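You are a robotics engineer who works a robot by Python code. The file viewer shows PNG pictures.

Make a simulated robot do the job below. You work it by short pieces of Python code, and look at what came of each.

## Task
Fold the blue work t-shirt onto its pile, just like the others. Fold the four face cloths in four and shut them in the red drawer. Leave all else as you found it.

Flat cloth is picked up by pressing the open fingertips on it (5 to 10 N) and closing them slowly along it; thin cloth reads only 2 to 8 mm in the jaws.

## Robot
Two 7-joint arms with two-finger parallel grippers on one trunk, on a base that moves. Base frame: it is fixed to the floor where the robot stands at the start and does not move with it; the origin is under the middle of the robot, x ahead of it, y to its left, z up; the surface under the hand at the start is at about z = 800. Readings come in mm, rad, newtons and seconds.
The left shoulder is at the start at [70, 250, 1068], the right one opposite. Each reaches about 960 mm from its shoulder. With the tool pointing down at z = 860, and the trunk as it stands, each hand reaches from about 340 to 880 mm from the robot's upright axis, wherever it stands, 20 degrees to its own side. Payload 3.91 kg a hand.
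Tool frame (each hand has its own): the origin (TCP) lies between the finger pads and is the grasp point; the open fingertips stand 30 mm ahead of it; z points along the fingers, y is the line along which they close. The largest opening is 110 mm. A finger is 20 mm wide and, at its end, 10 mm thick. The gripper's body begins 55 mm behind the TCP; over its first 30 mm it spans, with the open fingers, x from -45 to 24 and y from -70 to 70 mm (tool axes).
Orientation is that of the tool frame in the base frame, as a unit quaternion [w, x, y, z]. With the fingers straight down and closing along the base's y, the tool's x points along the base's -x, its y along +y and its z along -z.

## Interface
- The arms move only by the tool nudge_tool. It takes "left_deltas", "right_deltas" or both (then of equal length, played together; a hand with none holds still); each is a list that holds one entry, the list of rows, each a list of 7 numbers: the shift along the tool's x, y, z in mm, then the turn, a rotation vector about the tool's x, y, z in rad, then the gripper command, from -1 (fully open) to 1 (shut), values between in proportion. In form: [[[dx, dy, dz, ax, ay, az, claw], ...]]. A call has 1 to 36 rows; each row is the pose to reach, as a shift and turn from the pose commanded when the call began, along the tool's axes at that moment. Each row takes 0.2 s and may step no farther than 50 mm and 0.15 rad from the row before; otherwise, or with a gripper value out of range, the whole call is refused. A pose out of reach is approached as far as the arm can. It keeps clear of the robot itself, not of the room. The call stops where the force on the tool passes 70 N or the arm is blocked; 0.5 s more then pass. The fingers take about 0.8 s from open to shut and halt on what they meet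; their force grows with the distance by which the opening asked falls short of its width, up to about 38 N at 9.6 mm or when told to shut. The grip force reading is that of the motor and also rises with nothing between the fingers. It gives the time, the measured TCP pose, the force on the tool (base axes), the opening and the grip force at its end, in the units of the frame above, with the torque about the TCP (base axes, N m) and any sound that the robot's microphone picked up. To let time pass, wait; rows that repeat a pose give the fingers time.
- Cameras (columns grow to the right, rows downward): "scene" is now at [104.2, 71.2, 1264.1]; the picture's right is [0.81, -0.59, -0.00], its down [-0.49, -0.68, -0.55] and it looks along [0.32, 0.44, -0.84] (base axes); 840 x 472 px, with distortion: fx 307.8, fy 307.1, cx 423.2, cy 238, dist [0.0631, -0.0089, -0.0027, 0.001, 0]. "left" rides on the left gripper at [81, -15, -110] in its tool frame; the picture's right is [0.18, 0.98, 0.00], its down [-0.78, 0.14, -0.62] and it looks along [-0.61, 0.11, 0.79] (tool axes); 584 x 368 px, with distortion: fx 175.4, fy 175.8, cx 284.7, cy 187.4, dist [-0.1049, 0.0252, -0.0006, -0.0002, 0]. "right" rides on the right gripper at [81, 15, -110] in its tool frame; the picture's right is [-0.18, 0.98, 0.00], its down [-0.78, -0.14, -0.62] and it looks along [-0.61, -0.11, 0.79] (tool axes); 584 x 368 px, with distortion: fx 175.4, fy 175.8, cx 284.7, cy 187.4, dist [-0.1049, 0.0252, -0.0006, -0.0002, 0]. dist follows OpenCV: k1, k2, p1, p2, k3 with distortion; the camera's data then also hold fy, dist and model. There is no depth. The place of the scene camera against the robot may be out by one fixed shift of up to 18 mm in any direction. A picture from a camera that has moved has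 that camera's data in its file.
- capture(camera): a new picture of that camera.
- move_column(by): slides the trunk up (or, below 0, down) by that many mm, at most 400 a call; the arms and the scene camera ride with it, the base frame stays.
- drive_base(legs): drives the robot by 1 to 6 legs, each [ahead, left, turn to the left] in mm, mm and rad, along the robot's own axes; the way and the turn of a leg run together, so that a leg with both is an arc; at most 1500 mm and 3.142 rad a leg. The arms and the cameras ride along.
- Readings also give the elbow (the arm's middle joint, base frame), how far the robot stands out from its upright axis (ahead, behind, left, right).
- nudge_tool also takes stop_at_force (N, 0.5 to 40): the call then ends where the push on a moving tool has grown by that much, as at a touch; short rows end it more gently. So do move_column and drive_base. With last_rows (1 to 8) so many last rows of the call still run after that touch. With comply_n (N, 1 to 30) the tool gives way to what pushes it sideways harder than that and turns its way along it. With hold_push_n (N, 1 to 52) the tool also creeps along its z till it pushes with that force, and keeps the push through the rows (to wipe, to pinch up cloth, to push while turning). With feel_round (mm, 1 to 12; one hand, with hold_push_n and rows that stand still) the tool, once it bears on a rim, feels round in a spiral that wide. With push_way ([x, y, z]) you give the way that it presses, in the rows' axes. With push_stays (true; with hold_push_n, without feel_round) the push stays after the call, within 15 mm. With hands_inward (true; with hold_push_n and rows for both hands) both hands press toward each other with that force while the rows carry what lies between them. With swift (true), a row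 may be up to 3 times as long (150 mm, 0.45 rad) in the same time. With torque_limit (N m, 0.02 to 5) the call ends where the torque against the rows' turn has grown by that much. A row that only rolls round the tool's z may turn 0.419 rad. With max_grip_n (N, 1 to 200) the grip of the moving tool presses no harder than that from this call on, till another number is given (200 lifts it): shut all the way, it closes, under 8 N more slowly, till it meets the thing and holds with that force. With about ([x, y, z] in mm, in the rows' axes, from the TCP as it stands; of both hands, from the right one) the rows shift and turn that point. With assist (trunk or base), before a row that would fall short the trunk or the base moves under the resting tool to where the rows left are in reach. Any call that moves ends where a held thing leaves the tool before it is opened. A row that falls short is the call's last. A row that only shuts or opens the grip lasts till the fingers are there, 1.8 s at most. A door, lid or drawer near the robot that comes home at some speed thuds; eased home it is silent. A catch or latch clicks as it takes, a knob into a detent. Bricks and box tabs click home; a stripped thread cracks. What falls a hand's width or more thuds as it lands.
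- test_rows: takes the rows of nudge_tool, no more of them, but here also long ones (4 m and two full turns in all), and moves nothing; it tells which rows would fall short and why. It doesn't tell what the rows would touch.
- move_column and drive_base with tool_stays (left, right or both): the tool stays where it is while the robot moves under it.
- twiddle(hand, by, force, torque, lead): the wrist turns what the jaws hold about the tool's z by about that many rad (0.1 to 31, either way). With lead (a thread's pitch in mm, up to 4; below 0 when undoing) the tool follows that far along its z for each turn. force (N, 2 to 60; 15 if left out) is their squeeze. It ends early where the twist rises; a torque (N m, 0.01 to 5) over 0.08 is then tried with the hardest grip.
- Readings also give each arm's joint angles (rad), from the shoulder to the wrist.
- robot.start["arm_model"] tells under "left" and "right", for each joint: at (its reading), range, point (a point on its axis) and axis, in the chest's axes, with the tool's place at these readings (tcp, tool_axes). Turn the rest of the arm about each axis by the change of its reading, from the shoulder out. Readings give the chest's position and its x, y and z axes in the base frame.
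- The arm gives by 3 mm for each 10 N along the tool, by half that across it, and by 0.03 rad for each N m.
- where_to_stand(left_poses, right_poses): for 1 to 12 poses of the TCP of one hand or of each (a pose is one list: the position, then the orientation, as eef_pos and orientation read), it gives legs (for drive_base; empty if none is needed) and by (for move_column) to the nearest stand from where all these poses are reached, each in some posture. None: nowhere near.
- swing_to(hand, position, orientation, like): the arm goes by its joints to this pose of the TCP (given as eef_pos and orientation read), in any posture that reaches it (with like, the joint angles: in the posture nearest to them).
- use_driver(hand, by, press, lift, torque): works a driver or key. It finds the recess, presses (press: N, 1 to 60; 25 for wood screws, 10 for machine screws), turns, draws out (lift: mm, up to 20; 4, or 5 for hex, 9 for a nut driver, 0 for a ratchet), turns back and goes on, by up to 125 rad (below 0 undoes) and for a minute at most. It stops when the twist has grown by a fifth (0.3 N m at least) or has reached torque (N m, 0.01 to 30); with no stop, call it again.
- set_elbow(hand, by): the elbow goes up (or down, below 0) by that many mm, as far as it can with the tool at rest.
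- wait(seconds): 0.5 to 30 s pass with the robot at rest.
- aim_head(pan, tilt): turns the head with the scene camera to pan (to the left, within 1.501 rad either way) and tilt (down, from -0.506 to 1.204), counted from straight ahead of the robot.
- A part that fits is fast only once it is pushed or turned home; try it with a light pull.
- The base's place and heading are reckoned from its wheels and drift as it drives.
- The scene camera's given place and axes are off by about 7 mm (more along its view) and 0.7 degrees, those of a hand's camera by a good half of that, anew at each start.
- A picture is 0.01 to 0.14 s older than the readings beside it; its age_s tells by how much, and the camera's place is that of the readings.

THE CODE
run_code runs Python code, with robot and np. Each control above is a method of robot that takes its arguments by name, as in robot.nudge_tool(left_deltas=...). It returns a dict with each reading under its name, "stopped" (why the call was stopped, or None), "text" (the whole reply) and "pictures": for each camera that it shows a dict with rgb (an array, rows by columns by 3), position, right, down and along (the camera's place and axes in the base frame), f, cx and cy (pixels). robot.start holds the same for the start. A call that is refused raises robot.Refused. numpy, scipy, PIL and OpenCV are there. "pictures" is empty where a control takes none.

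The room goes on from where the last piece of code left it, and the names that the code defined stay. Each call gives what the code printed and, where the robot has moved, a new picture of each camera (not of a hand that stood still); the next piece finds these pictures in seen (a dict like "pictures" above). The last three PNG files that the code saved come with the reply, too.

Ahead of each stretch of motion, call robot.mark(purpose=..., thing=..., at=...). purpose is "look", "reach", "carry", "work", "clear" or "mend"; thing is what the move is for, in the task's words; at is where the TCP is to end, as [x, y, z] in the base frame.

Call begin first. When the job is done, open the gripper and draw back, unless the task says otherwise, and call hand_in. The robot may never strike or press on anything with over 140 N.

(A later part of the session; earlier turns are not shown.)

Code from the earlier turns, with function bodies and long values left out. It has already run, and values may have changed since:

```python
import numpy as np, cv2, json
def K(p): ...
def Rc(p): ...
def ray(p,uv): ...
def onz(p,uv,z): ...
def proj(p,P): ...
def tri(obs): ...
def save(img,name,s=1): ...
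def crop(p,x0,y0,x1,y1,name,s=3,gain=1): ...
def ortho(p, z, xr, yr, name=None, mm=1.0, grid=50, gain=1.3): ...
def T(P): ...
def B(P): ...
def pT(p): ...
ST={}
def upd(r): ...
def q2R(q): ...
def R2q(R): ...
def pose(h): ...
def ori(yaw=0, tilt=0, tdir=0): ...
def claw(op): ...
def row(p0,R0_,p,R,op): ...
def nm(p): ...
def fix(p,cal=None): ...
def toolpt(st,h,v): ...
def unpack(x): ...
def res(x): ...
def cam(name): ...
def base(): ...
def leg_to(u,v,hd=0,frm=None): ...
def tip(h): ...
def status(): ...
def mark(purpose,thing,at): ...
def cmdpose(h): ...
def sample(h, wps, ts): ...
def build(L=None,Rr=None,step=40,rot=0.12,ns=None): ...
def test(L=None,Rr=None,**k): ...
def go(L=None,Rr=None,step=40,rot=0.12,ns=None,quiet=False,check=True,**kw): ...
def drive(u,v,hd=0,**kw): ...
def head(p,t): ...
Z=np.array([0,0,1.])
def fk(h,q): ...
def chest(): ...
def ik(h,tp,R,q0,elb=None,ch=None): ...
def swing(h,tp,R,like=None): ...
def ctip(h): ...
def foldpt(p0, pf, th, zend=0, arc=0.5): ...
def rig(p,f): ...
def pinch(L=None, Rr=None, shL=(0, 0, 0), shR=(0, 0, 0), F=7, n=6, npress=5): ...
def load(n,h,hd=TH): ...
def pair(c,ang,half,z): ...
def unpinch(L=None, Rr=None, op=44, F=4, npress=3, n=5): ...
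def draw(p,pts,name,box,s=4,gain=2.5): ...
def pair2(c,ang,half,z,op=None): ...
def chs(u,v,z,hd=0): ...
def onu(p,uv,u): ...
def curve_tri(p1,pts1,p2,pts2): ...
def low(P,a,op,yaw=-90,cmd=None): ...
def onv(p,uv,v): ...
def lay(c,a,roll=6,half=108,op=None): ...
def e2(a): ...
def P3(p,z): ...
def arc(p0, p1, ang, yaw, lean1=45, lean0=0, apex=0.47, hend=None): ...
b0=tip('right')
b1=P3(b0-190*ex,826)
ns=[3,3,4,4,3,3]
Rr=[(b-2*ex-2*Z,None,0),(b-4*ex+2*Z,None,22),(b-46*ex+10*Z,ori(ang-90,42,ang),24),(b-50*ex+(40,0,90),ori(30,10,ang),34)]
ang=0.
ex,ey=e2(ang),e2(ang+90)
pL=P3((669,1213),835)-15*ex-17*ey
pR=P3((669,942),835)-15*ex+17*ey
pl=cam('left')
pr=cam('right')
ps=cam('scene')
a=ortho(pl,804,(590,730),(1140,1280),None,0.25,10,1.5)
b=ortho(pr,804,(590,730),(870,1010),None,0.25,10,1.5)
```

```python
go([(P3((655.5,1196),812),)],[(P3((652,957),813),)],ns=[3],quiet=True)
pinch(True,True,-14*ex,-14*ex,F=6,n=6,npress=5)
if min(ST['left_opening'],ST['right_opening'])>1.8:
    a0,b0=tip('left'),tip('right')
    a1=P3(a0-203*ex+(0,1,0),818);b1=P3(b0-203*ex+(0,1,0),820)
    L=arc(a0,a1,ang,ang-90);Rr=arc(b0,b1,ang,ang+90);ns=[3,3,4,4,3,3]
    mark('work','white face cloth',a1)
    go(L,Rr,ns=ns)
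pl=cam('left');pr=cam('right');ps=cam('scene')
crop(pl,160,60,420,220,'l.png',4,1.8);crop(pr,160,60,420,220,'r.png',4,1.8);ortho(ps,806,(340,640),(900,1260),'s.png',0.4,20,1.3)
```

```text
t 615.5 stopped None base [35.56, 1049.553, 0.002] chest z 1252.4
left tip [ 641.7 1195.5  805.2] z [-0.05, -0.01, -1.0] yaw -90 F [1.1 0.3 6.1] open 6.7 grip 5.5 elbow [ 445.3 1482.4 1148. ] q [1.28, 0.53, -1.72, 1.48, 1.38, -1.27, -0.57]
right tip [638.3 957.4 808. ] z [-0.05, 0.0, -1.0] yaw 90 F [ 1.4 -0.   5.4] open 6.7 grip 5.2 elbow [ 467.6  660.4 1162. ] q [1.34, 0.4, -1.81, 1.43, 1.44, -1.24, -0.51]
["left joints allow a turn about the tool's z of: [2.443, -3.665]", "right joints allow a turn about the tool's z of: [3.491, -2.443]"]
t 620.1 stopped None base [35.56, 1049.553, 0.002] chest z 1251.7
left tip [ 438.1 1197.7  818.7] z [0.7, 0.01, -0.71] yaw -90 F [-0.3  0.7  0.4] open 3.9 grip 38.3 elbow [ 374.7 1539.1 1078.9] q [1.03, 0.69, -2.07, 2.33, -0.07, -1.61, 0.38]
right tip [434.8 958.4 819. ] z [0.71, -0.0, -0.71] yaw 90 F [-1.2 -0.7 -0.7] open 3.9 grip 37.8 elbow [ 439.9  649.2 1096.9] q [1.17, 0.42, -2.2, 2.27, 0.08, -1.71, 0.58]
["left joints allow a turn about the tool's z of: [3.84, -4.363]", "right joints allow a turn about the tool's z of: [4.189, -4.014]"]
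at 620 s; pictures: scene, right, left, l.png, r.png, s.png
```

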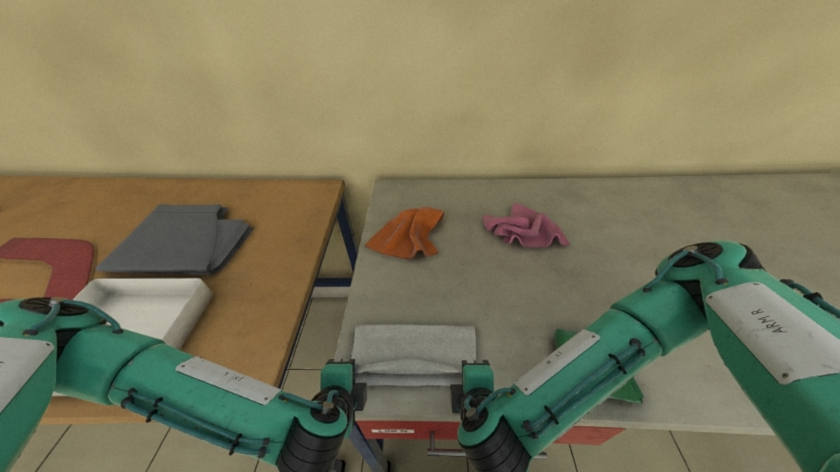

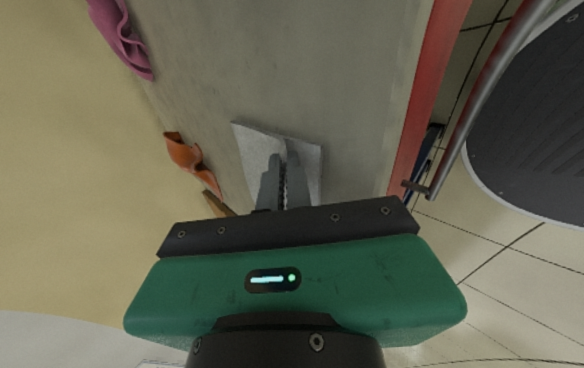

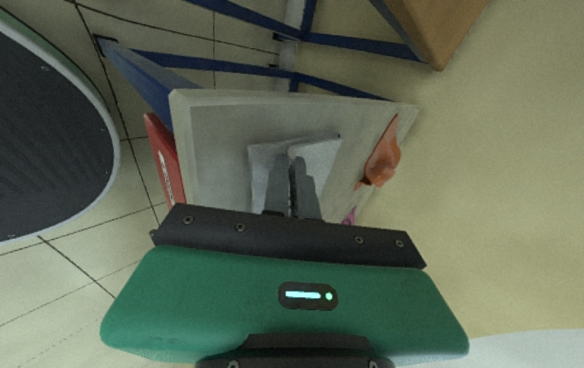

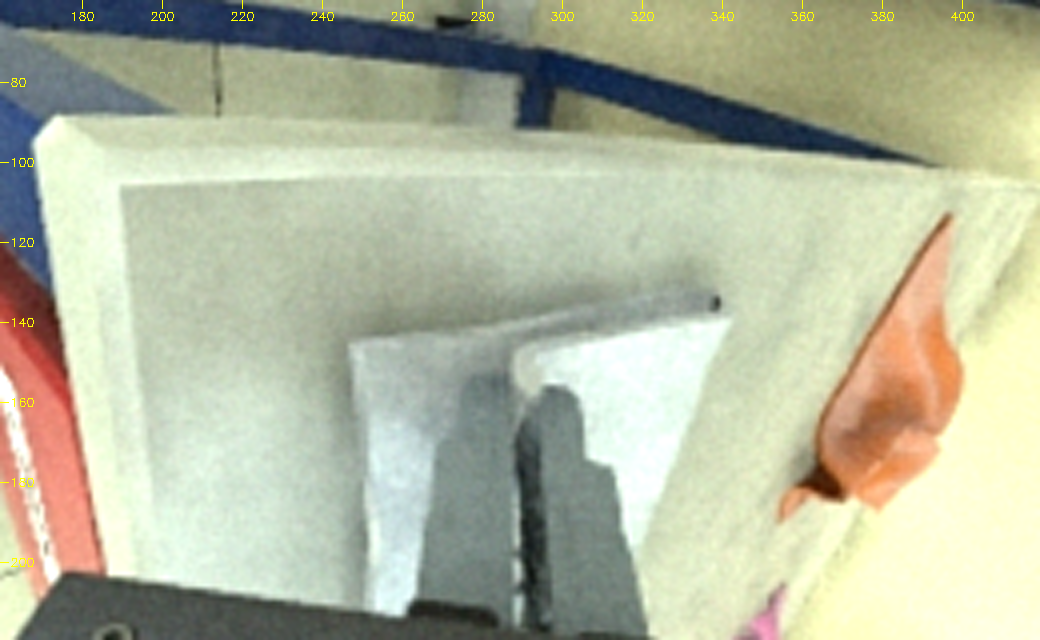

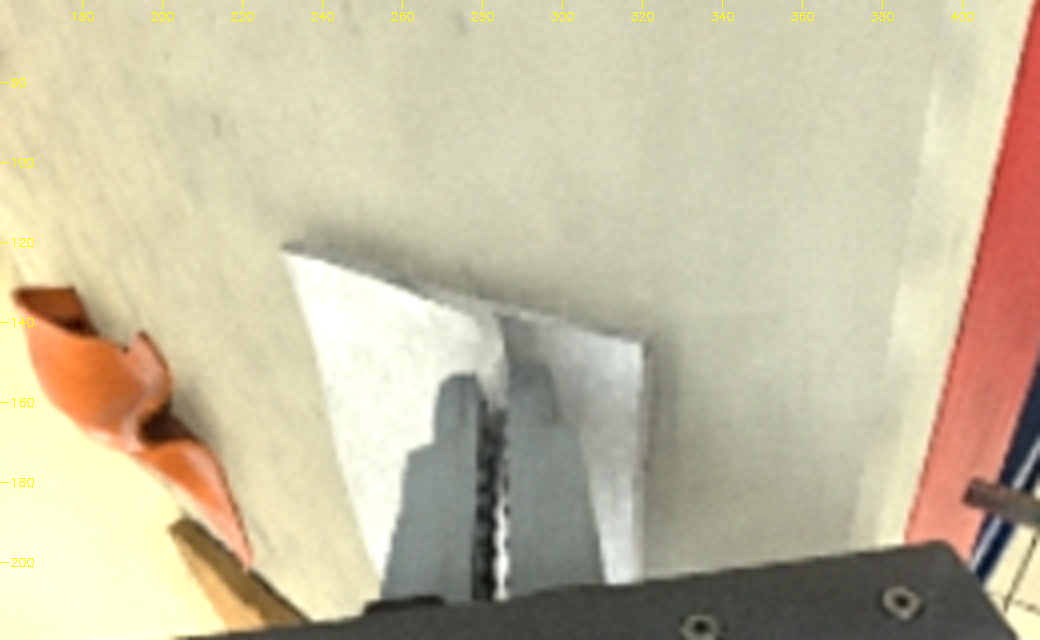

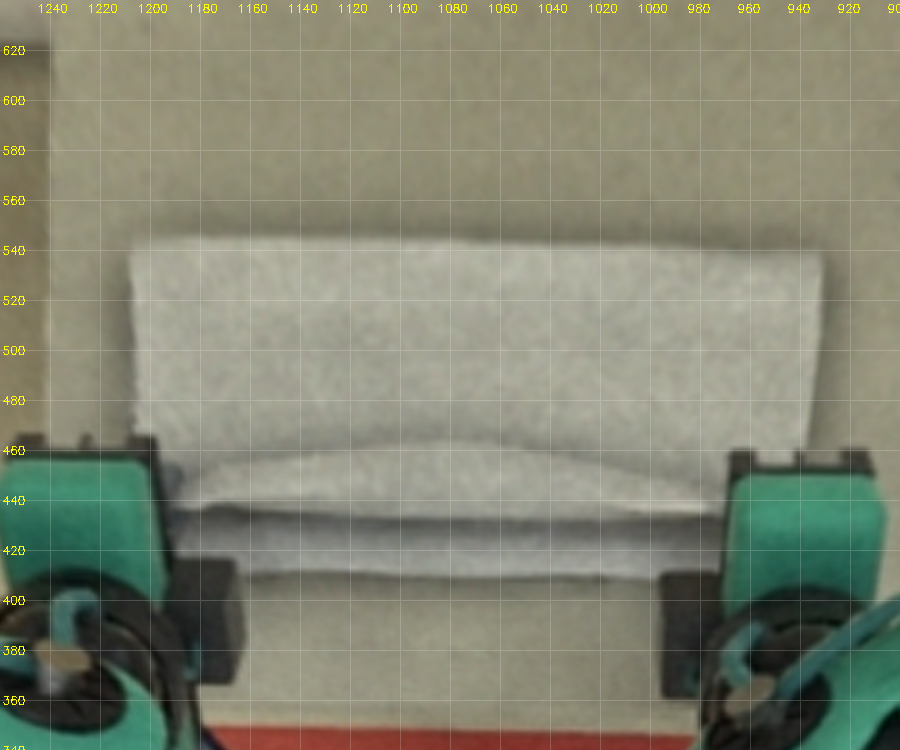

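```python
def rel1(h,ang,yaw):
    a=ctip(h);ex=e2(ang)
    return [(a-2*ex-3*Z,None,0),(a-4*ex+1*Z,None,18),(a-36*ex+14*Z,ori(yaw,38,ang),22)]
L=rel1('left',0,-90)+[((450,1215,905),ori(-90,5,0),34),((600,1235,950),ori(-90),34),((760,1225,960),ori(-90),34)]
Rr=rel1('right',0,90)+[((435,975,900),ori(80,5,0),36),((450,1085,900),ori(40),36),((464,1191,840),ori(0,-5,90),36)]
mark('reach','white face cloth',(464,1191,870))
ns=[1,3,4,5,6,6]
if test(L,Rr,ns=ns):
    go(L,Rr,ns=ns)
    pl=cam('left');pr=cam('right');ps=cam('scene')
    ortho(pr,806,(360,570),(900,1260),'o.png',0.3,10,1.4);ortho(pl,806,(700,1020),(920,1260),'l.png',0.35,20,1.8)
```

```text
25 rows: every row is in reach
t 626.3 stopped None base [35.56, 1049.553, 0.002] chest z 1251.8
left tip [ 759.5 1223.2  960. ] z [0.0, -0.01, -1.0] yaw -90 F [-0.4  0.9  0.1] open 34.2 grip 0.1 elbow [ 471.6 1459.4 1222. ] q [1.49, 0.46, -1.62, 1.21, 1.53, -1.46, -0.83]
right tip [ 464.7 1190.7  840.1] z [0.0, -0.09, -1.0] yaw 0 F [-0.2 -0.7  0.2] open 36.4 grip 0.0 elbow [ 463.3  838.9 1082.1] q [1.13, -0.05, -1.62, 1.56, 1.13, -1.63, 1.62]
["left joints allow a turn about the tool's z of: [2.094, -3.84]", "right joints allow a turn about the tool's z of: [1.745, -4.712]"]
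at 626 s; pictures: scene, right, left, o.png, l.png
```

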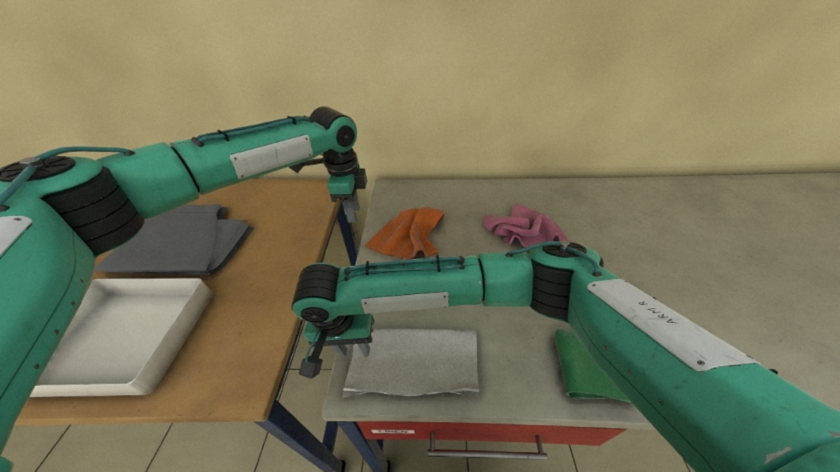

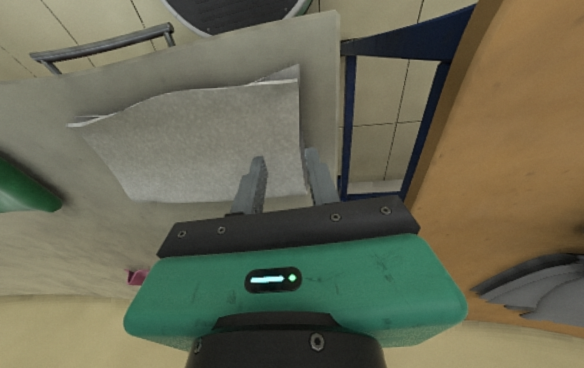

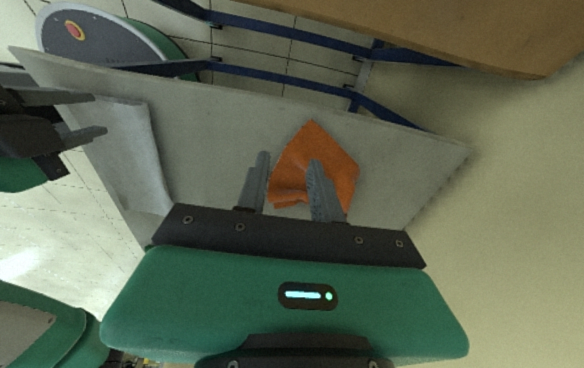

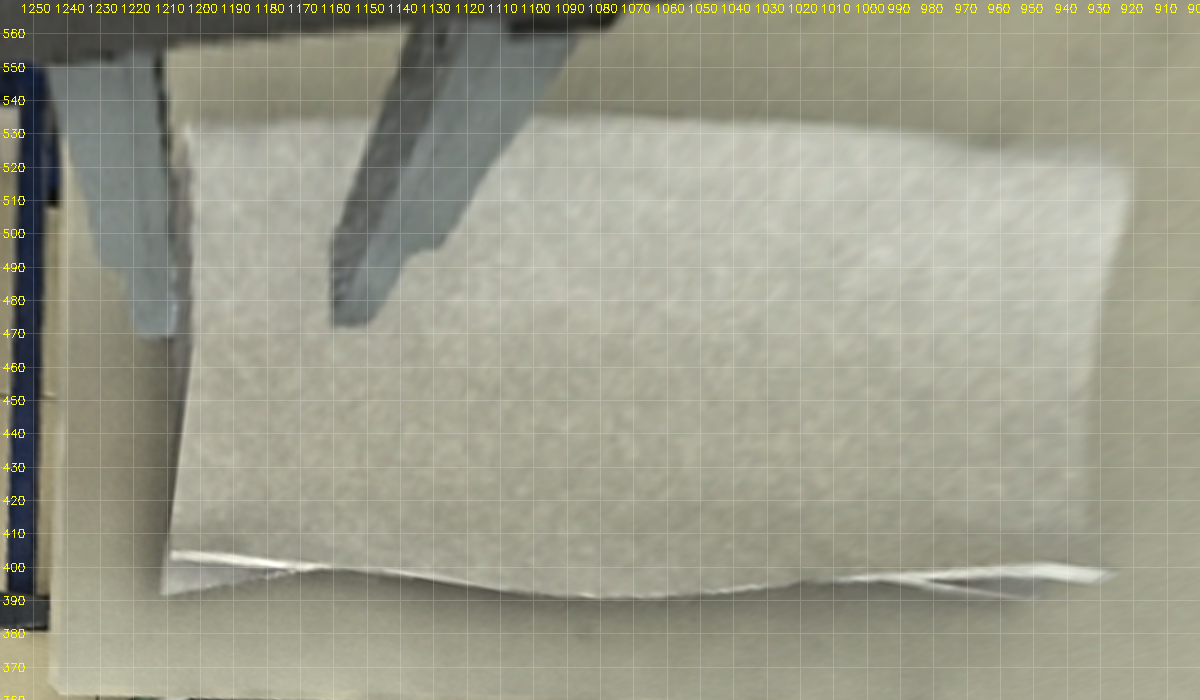

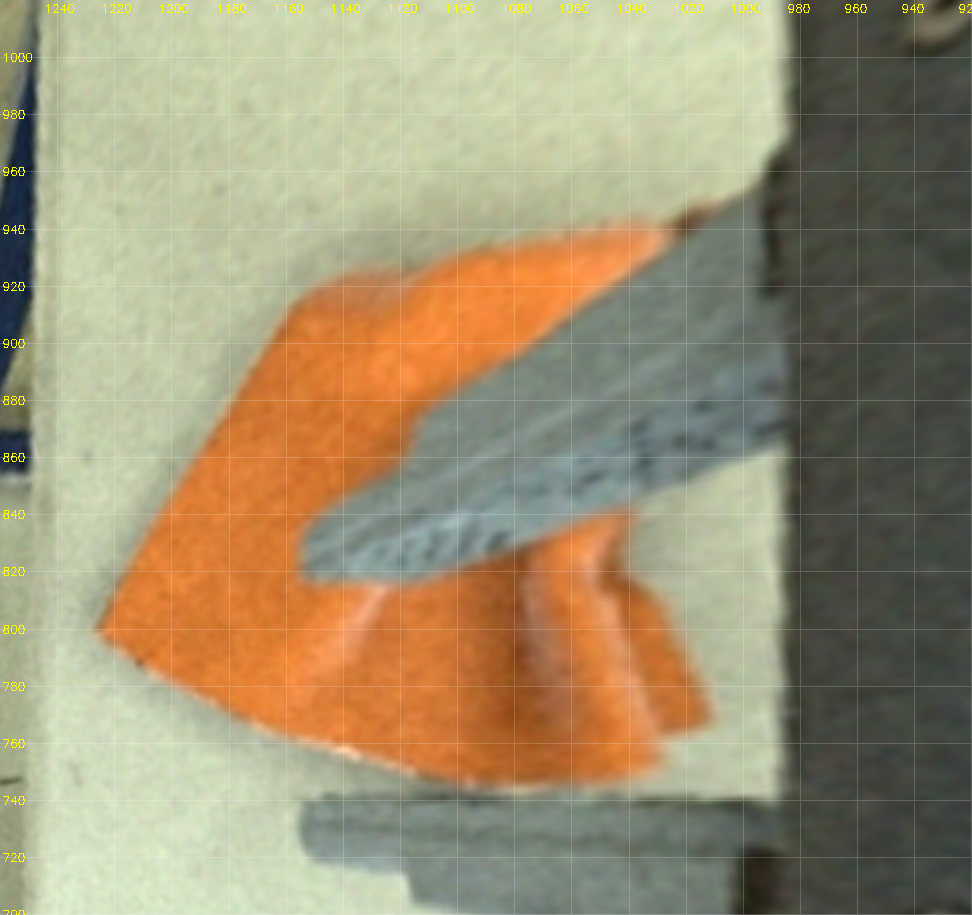

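```python
ang=90.;ex=e2(ang)
go(None,[(P3((462,1190.5),814),ori(0,-5,ang))],ns=[3],quiet=True)
pinch(None,True,shR=-13*ex,F=6,n=6,npress=5)
pr=cam('right');crop(pr,200,60,380,220,'r0.png',5,1.6)
if ST['right_opening']>5:
    b0=tip('right');b1=P3(b0-197*ex,826)
    mark('work','white face cloth',b1)
    go(None,arc(b0,b1,ang,0,lean0=-5,apex=0.5),ns=[3,3,4,4,3,3])
    pr=cam('right');ps=cam('scene')
    crop(pr,160,40,420,220,'r.png',4,1.6);ortho(ps,808,(340,600),(880,1200),'s.png',0.4,20,1.3)
```

```text
t 630.3 stopped None base [35.56, 1049.553, 0.002] chest z 1252.0
left tip [ 759.7 1223.4  960.6] z [0.0, -0.01, -1.0] yaw -90 F [-0.5  0.7  0.2] open 34.2 grip 0.0 elbow [ 470.8 1458.4 1223. ] q [1.49, 0.46, -1.62, 1.2, 1.53, -1.46, -0.83]
right tip [ 462.3 1177.7  808.2] z [0.0, -0.09, -1.0] yaw -0 F [0.3 1.  5.2] open 10.4 grip 35.9 elbow [ 455.6  825.6 1064.7] q [1.09, -0.02, -1.65, 1.56, 1.08, -1.59, 1.61]
["right joints allow a turn about the tool's z of: [1.92, -4.712]"]
t 635.3 stopped None base [35.56, 1049.553, 0.002] chest z 1252.0
left tip [ 760.  1222.1  960.4] z [0.0, -0.0, -1.0] yaw -90 F [-0.6  0.7  0.2] open 34.2 grip 0.1 elbow [ 471.  1458.5 1221.9] q [1.49, 0.46, -1.62, 1.2, 1.53, -1.46, -0.83]
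right tip [460.8 979.7 825.8] z [-0.0, 0.71, -0.71] yaw -1 F [ 0.3 -1.2  2.9] open 9.8 grip 33.8 elbow [ 286.6  503.3 1054.9] q [0.74, 0.88, -1.35, 2.02, 1.39, -0.73, 0.88]
["right joints allow a turn about the tool's z of: [2.094, -3.84]"]
at 635 s; pictures: scene, right, r0.png, r.png, s.png
```

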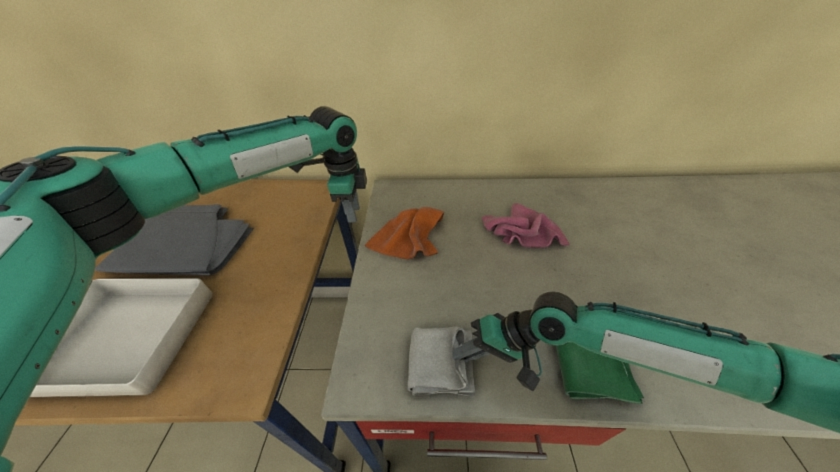

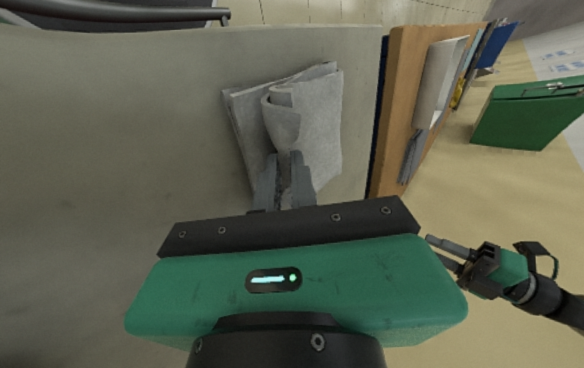

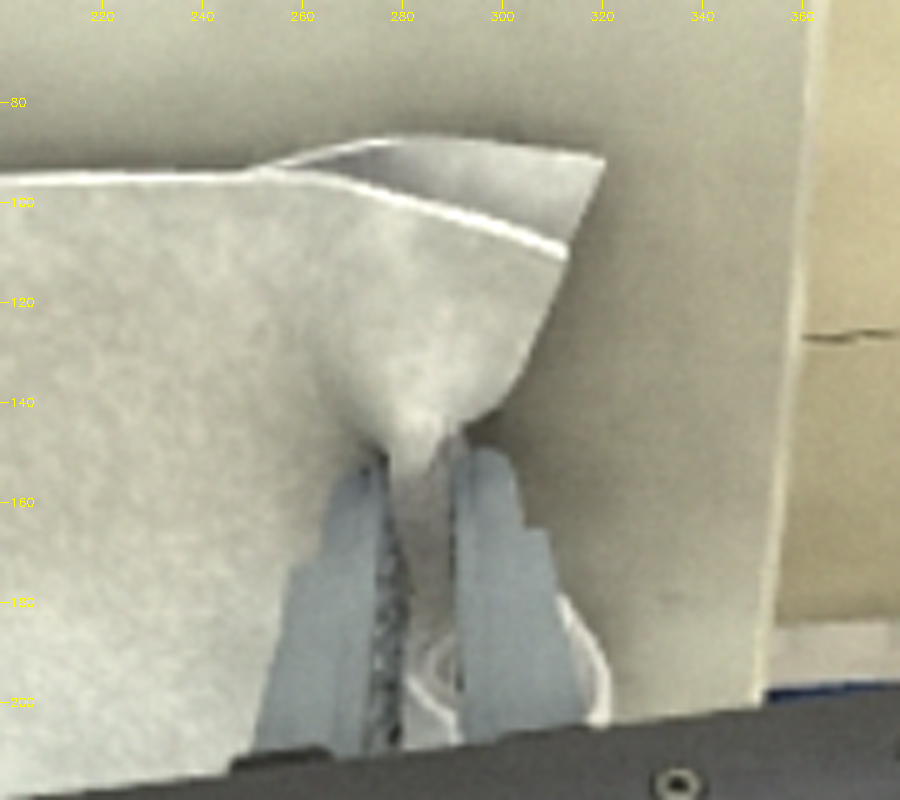

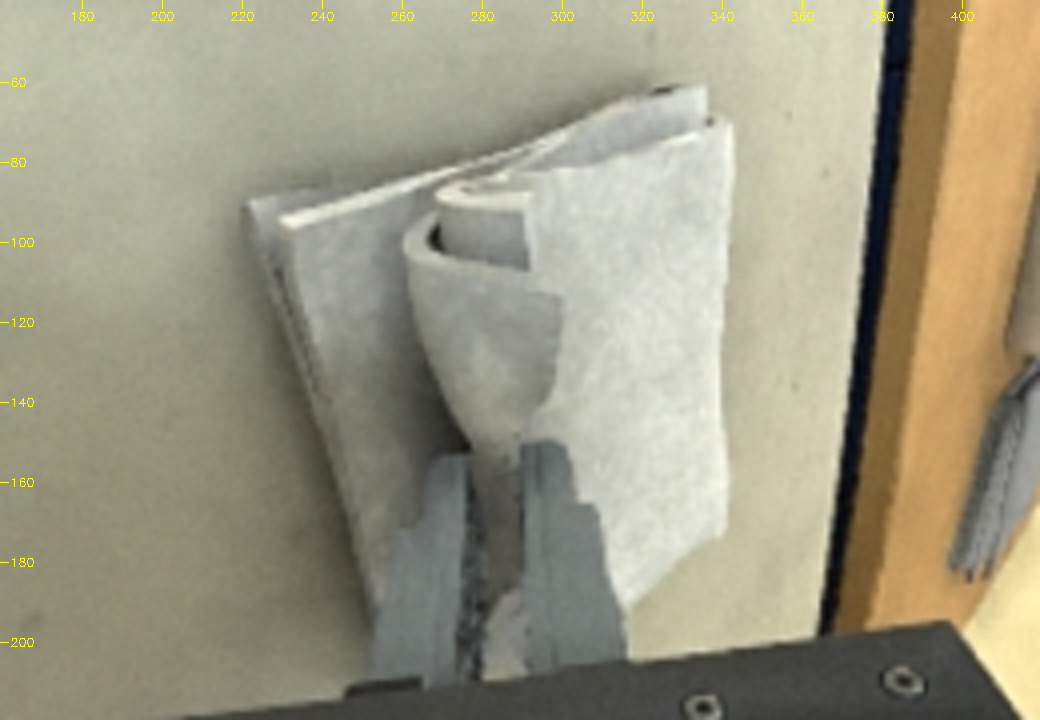

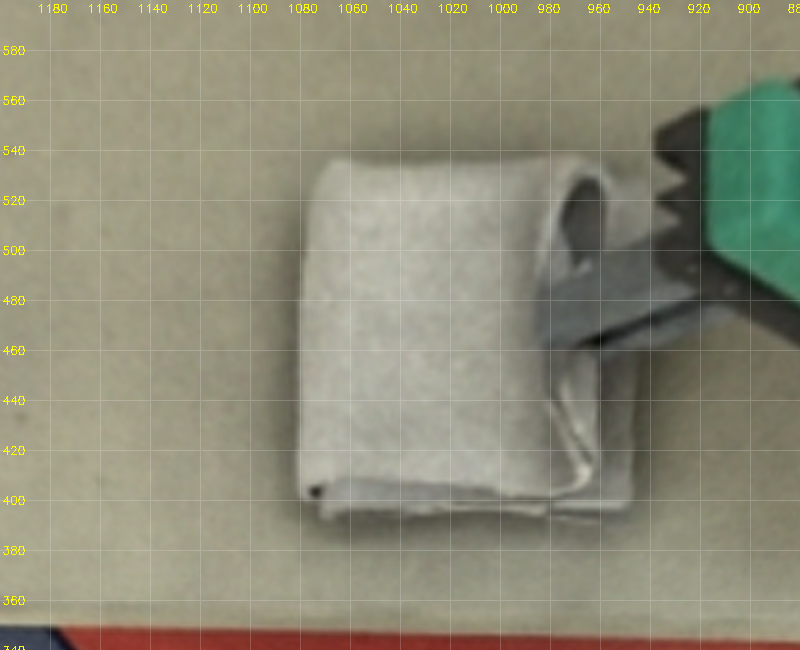

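```python
b=ctip('right')
Rr=[(b+1*ex-1*Z,None,0),(b-1*ex+4*Z,None,24),(b-44*ex+13*Z,ori(0,42,ang),26),(b-40*ex+(70,0,85),ori(30,15,ang),34),((740,985,930),ori(90),34)]
mark('reach','orange face cloth',(740,985,960))
if test(None,Rr,ns=[1,3,4,5,8]):
    go(None,Rr,ns=[1,3,4,5,8])
    pr=cam('right');ps=cam('scene');pl=cam('left')
    crop(ps,395,315,495,410,'s.png',8,1.3);ortho(pr,810,(700,1020),(920,1260),'o.png',0.35,20,1.8);crop(pr,120,90,340,220,'r.png',7,1.8)
```

```text
21 rows: every row is in reach
t 640.7 stopped None base [35.56, 1049.553, 0.002] chest z 1252.1
left tip [ 760.1 1222.6  960.6] z [0.0, -0.0, -1.0] yaw -90 F [-0.3  0.8  0.3] open 34.2 grip 0.1 elbow [ 470.4 1459.8 1223.1] q [1.49, 0.46, -1.62, 1.21, 1.53, -1.46, -0.83]
right tip [740.2 986.2 930.6] z [0.0, -0.0, -1.0] yaw 90 F [ 0.4 -0.8  0.5] open 33.6 grip 0.1 elbow [ 486.6  711.1 1178.1] q [1.38, 0.27, -1.5, 1.17, 1.38, -1.51, -0.68]
["right joints allow a turn about the tool's z of: [3.665, -2.269]"]
at 641 s; pictures: scene, right, s.png, o.png, r.png
```

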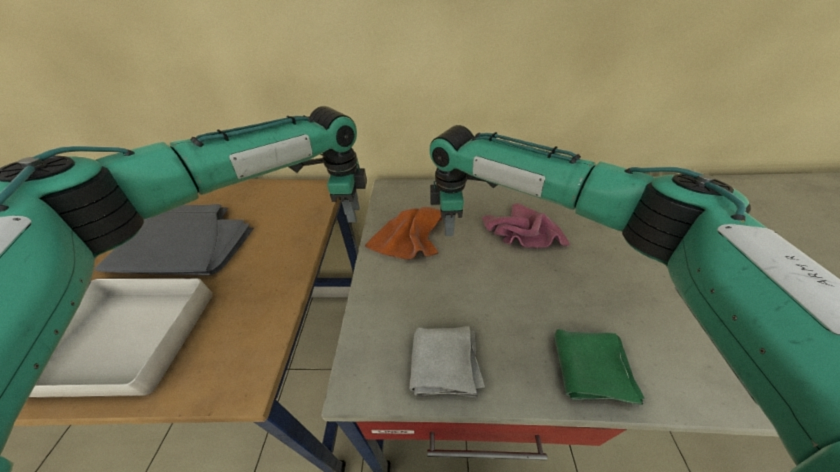

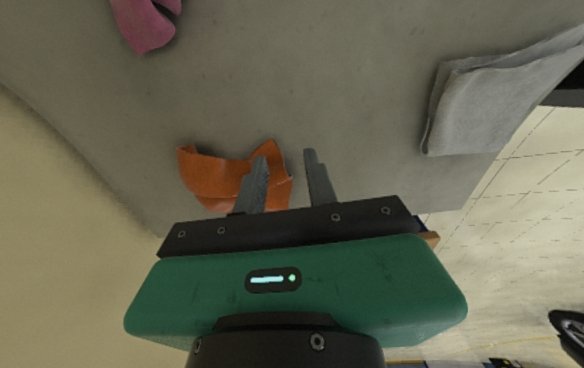

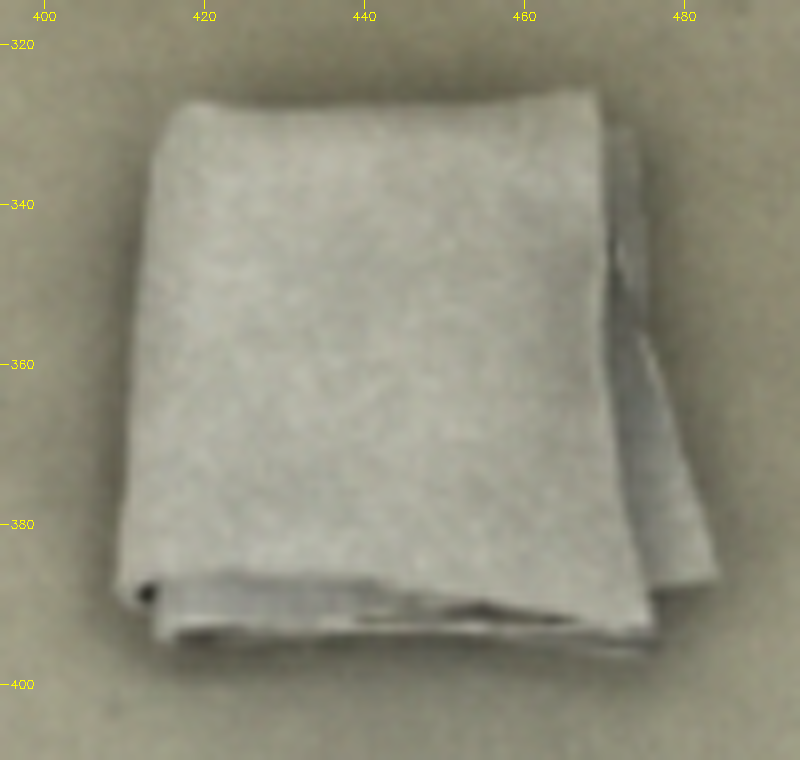

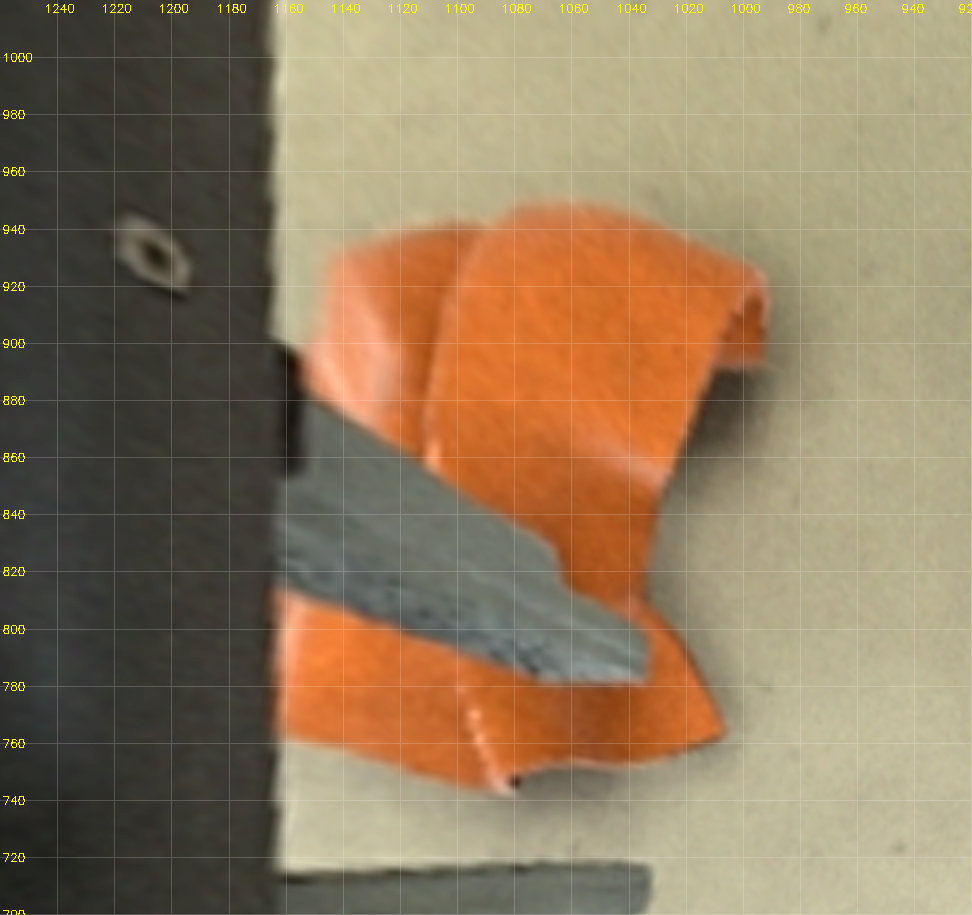

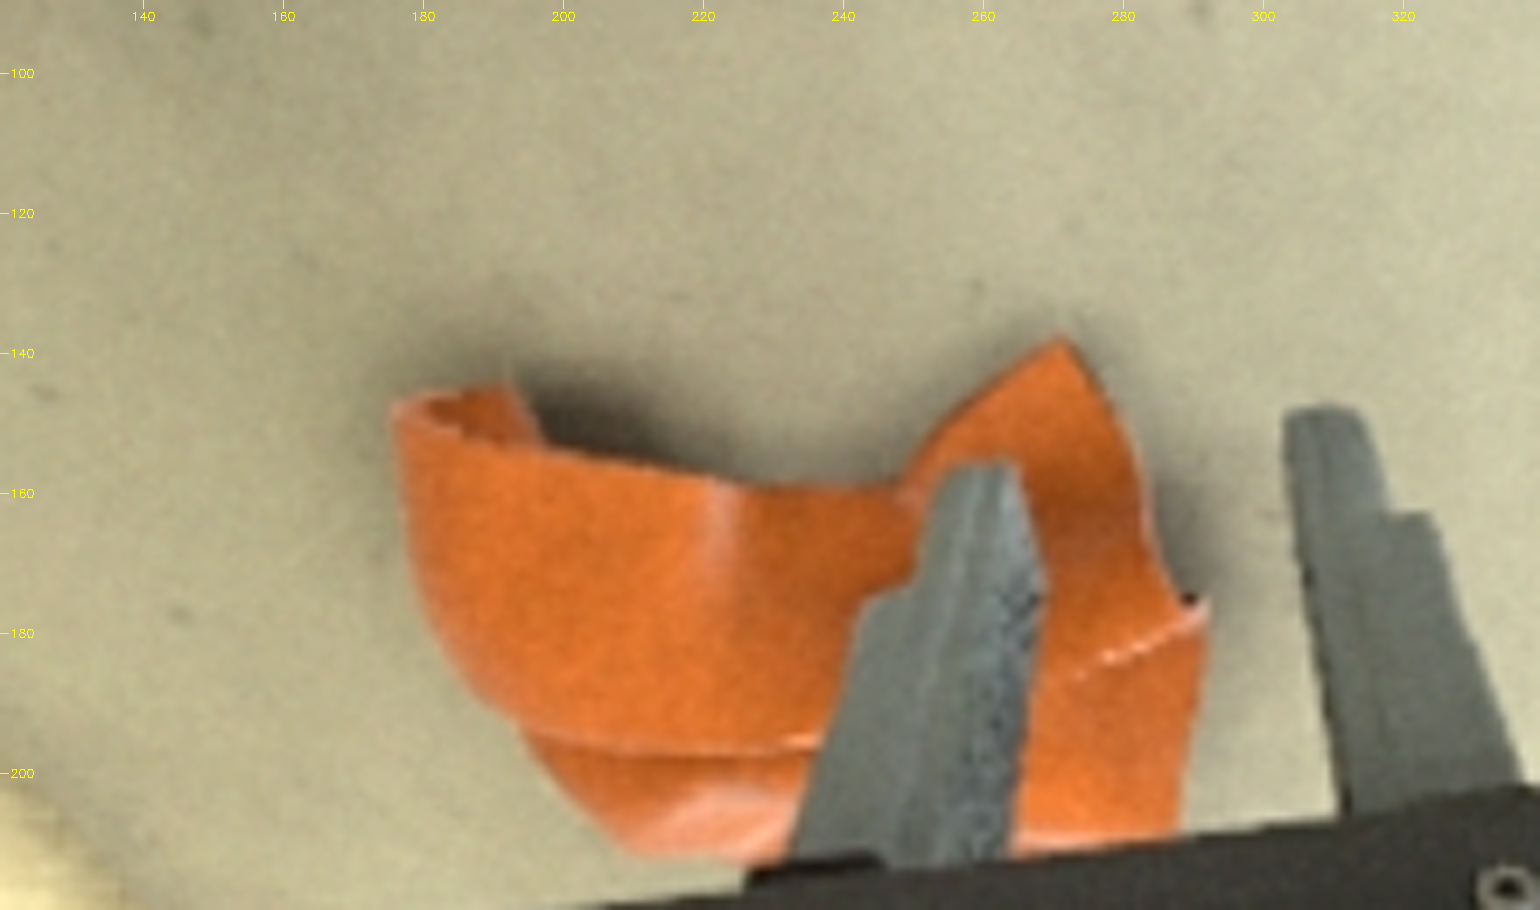

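```python
pL=P3((804.5,1203.8),838);pR=P3((770.5,1028.4),842)
mark('reach','orange face cloth',pL)
drive(110,985,0,tool_stays='both')
go([(pL,ori(-120,3,-30),34)],[(pR,ori(112,3,22),34)],ns=[6])
pl=cam('left');pr=cam('right');ps=cam('scene')
a=ortho(pl,805,(730,870),(1130,1270),None,0.25,10,1.7);b=ortho(pr,805,(700,840),(950,1090),None,0.25,10,1.7);save(np.hstack([a,b]),'o.png')
crop(pr,180,90,380,220,'r.png',5,1.8)
```

```text
t 643.6 stopped None base [107.298, 984.353, -0.008] chest z 1250.8
left tip [ 760.8 1223.3  960.9] z [0.0, 0.0, -1.0] yaw -90 F [-0.3  0.6  0. ] open 34.2 grip 0.1 elbow [ 494.2 1482.3 1227. ] q [1.5, 0.72, -1.64, 1.55, 1.51, -1.45, -0.73]
right tip [740.3 986.5 930.6] z [0.0, -0.01, -1.0] yaw 90 F [ 0.2 -0.5  0.6] open 33.6 grip 0.1 elbow [ 562.4  659.5 1172. ] q [1.36, 0.23, -1.52, 1.38, 1.37, -1.53, -0.44]
t 645.4 stopped None base [107.298, 984.353, -0.008] chest z 1250.9
left tip [ 804.7 1204.1  838. ] z [0.05, -0.02, -1.0] yaw -120 F [-0.5  0.9  0.2] open 34.2 grip 0.0 elbow [ 517.  1435.8 1169. ] q [1.34, 0.58, -1.69, 1.29, 1.42, -1.23, -1.34]
right tip [ 770.1 1028.7  842.3] z [0.05, 0.02, -1.0] yaw 112 F [ 0.3 -0.7  0.7] open 33.6 grip 0.1 elbow [ 559.   715.5 1130.9] q [1.27, 0.09, -1.59, 1.13, 1.28, -1.36, -0.89]
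["left joints allow a turn about the tool's z of: [1.571, -4.363]", "right joints allow a turn about the tool's z of: [4.014, -2.094]"]
at 645 s; pictures: scene, right, left, o.png, r.png
```

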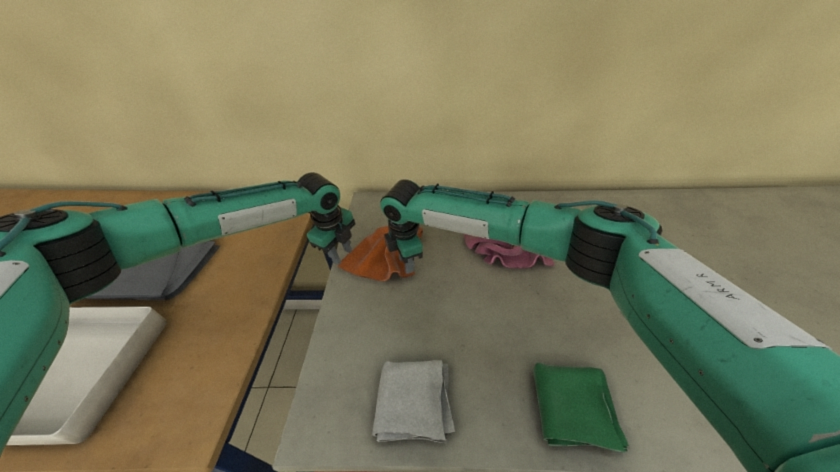

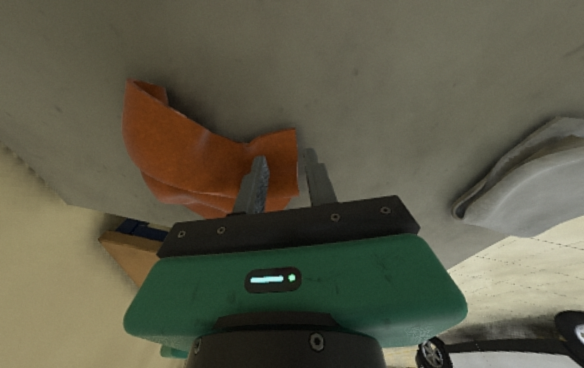

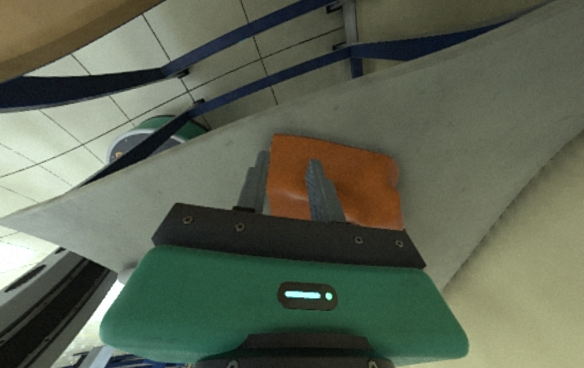

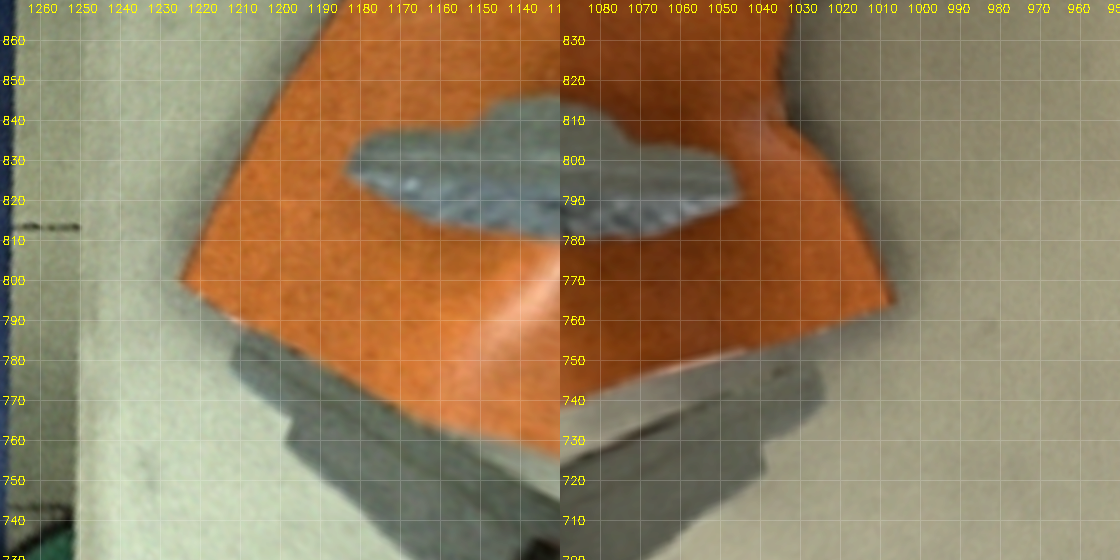

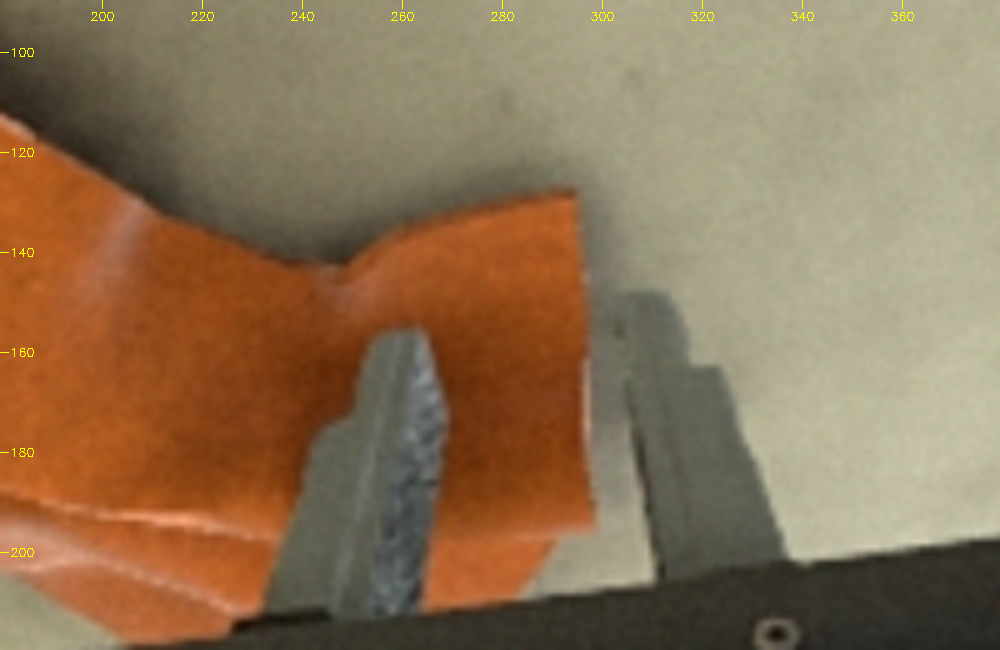

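```python
go([(P3((805,1203),812),)],[(P3((772,1027),813),ori(109,3,19))],ns=[3],quiet=True)
pinch(True,True,14*e2(-30),14*e2(19),F=6,n=6,npress=5)
if min(ST['left_opening'],ST['right_opening'])>1.8:
    L=[((805,1190,870),ori(-108),0),((770,1160,990),ori(-95),0),((730,1128,1100),ori(-90),0)]
    Rr=[((778,1000,870),ori(102),0),((760,935,990),ori(94),0),((730,892,1100),ori(90),0)]
    mark('work','orange face cloth',L[-1][0])
    go(L,Rr,ns=[4,5,5])
pl=cam('left');pr=cam('right');ps=cam('scene')
crop(ps,300,110,560,320,'s.png',5,1.5);save(np.clip(np.hstack([pl['rgb'][:260,150:450],pr['rgb'][:260,150:450]])*1.7,0,255).astype(np.uint8).repeat(2,0).repeat(2,1),'h.png')
```

```text
t 650.3 stopped None base [107.298, 984.353, -0.008] chest z 1250.9
left tip [ 817.9 1195.8  806.8] z [0.05, -0.03, -1.0] yaw -120 F [-1.8  1.1  5.6] open 7.0 grip 4.4 elbow [ 524.4 1412.1 1148.1] q [1.29, 0.52, -1.68, 1.18, 1.41, -1.2, -1.38]
right tip [ 786.2 1031.4  808.2] z [0.05, 0.02, -1.0] yaw 109 F [-1.3 -1.   5.5] open 4.2 grip 35.3 elbow [ 553.5  738.2 1113.9] q [1.22, 0.04, -1.59, 0.99, 1.25, -1.31, -0.92]
["left joints allow a turn about the tool's z of: [1.571, -4.363]", "right joints allow a turn about the tool's z of: [4.363, -2.094]"]
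t 654.2 stopped None base [107.298, 984.353, -0.008] chest z 1250.6
left tip [ 729.  1128.6 1099.2] z [-0.0, 0.0, -1.0] yaw -90 F [-0.4  0.3  0. ] open 2.5 grip 37.0 elbow [ 524.1 1437.3 1284.9] q [1.67, 0.59, -1.52, 1.63, 1.66, -1.67, -0.52]
right tip [ 730.2  891.6 1099.2] z [-0.0, 0.0, -1.0] yaw 90 F [ 0.3 -0.2  0.1] open 3.9 grip 35.6 elbow [ 544.8  576.  1245.1] q [1.54, 0.45, -1.35, 1.57, 1.54, -1.78, -0.47]
["left joints allow a turn about the tool's z of: [2.443, -3.491]", "right joints allow a turn about the tool's z of: [3.491, -2.443]"]
at 655 s; pictures: scene, right, left, s.png, h.png
```

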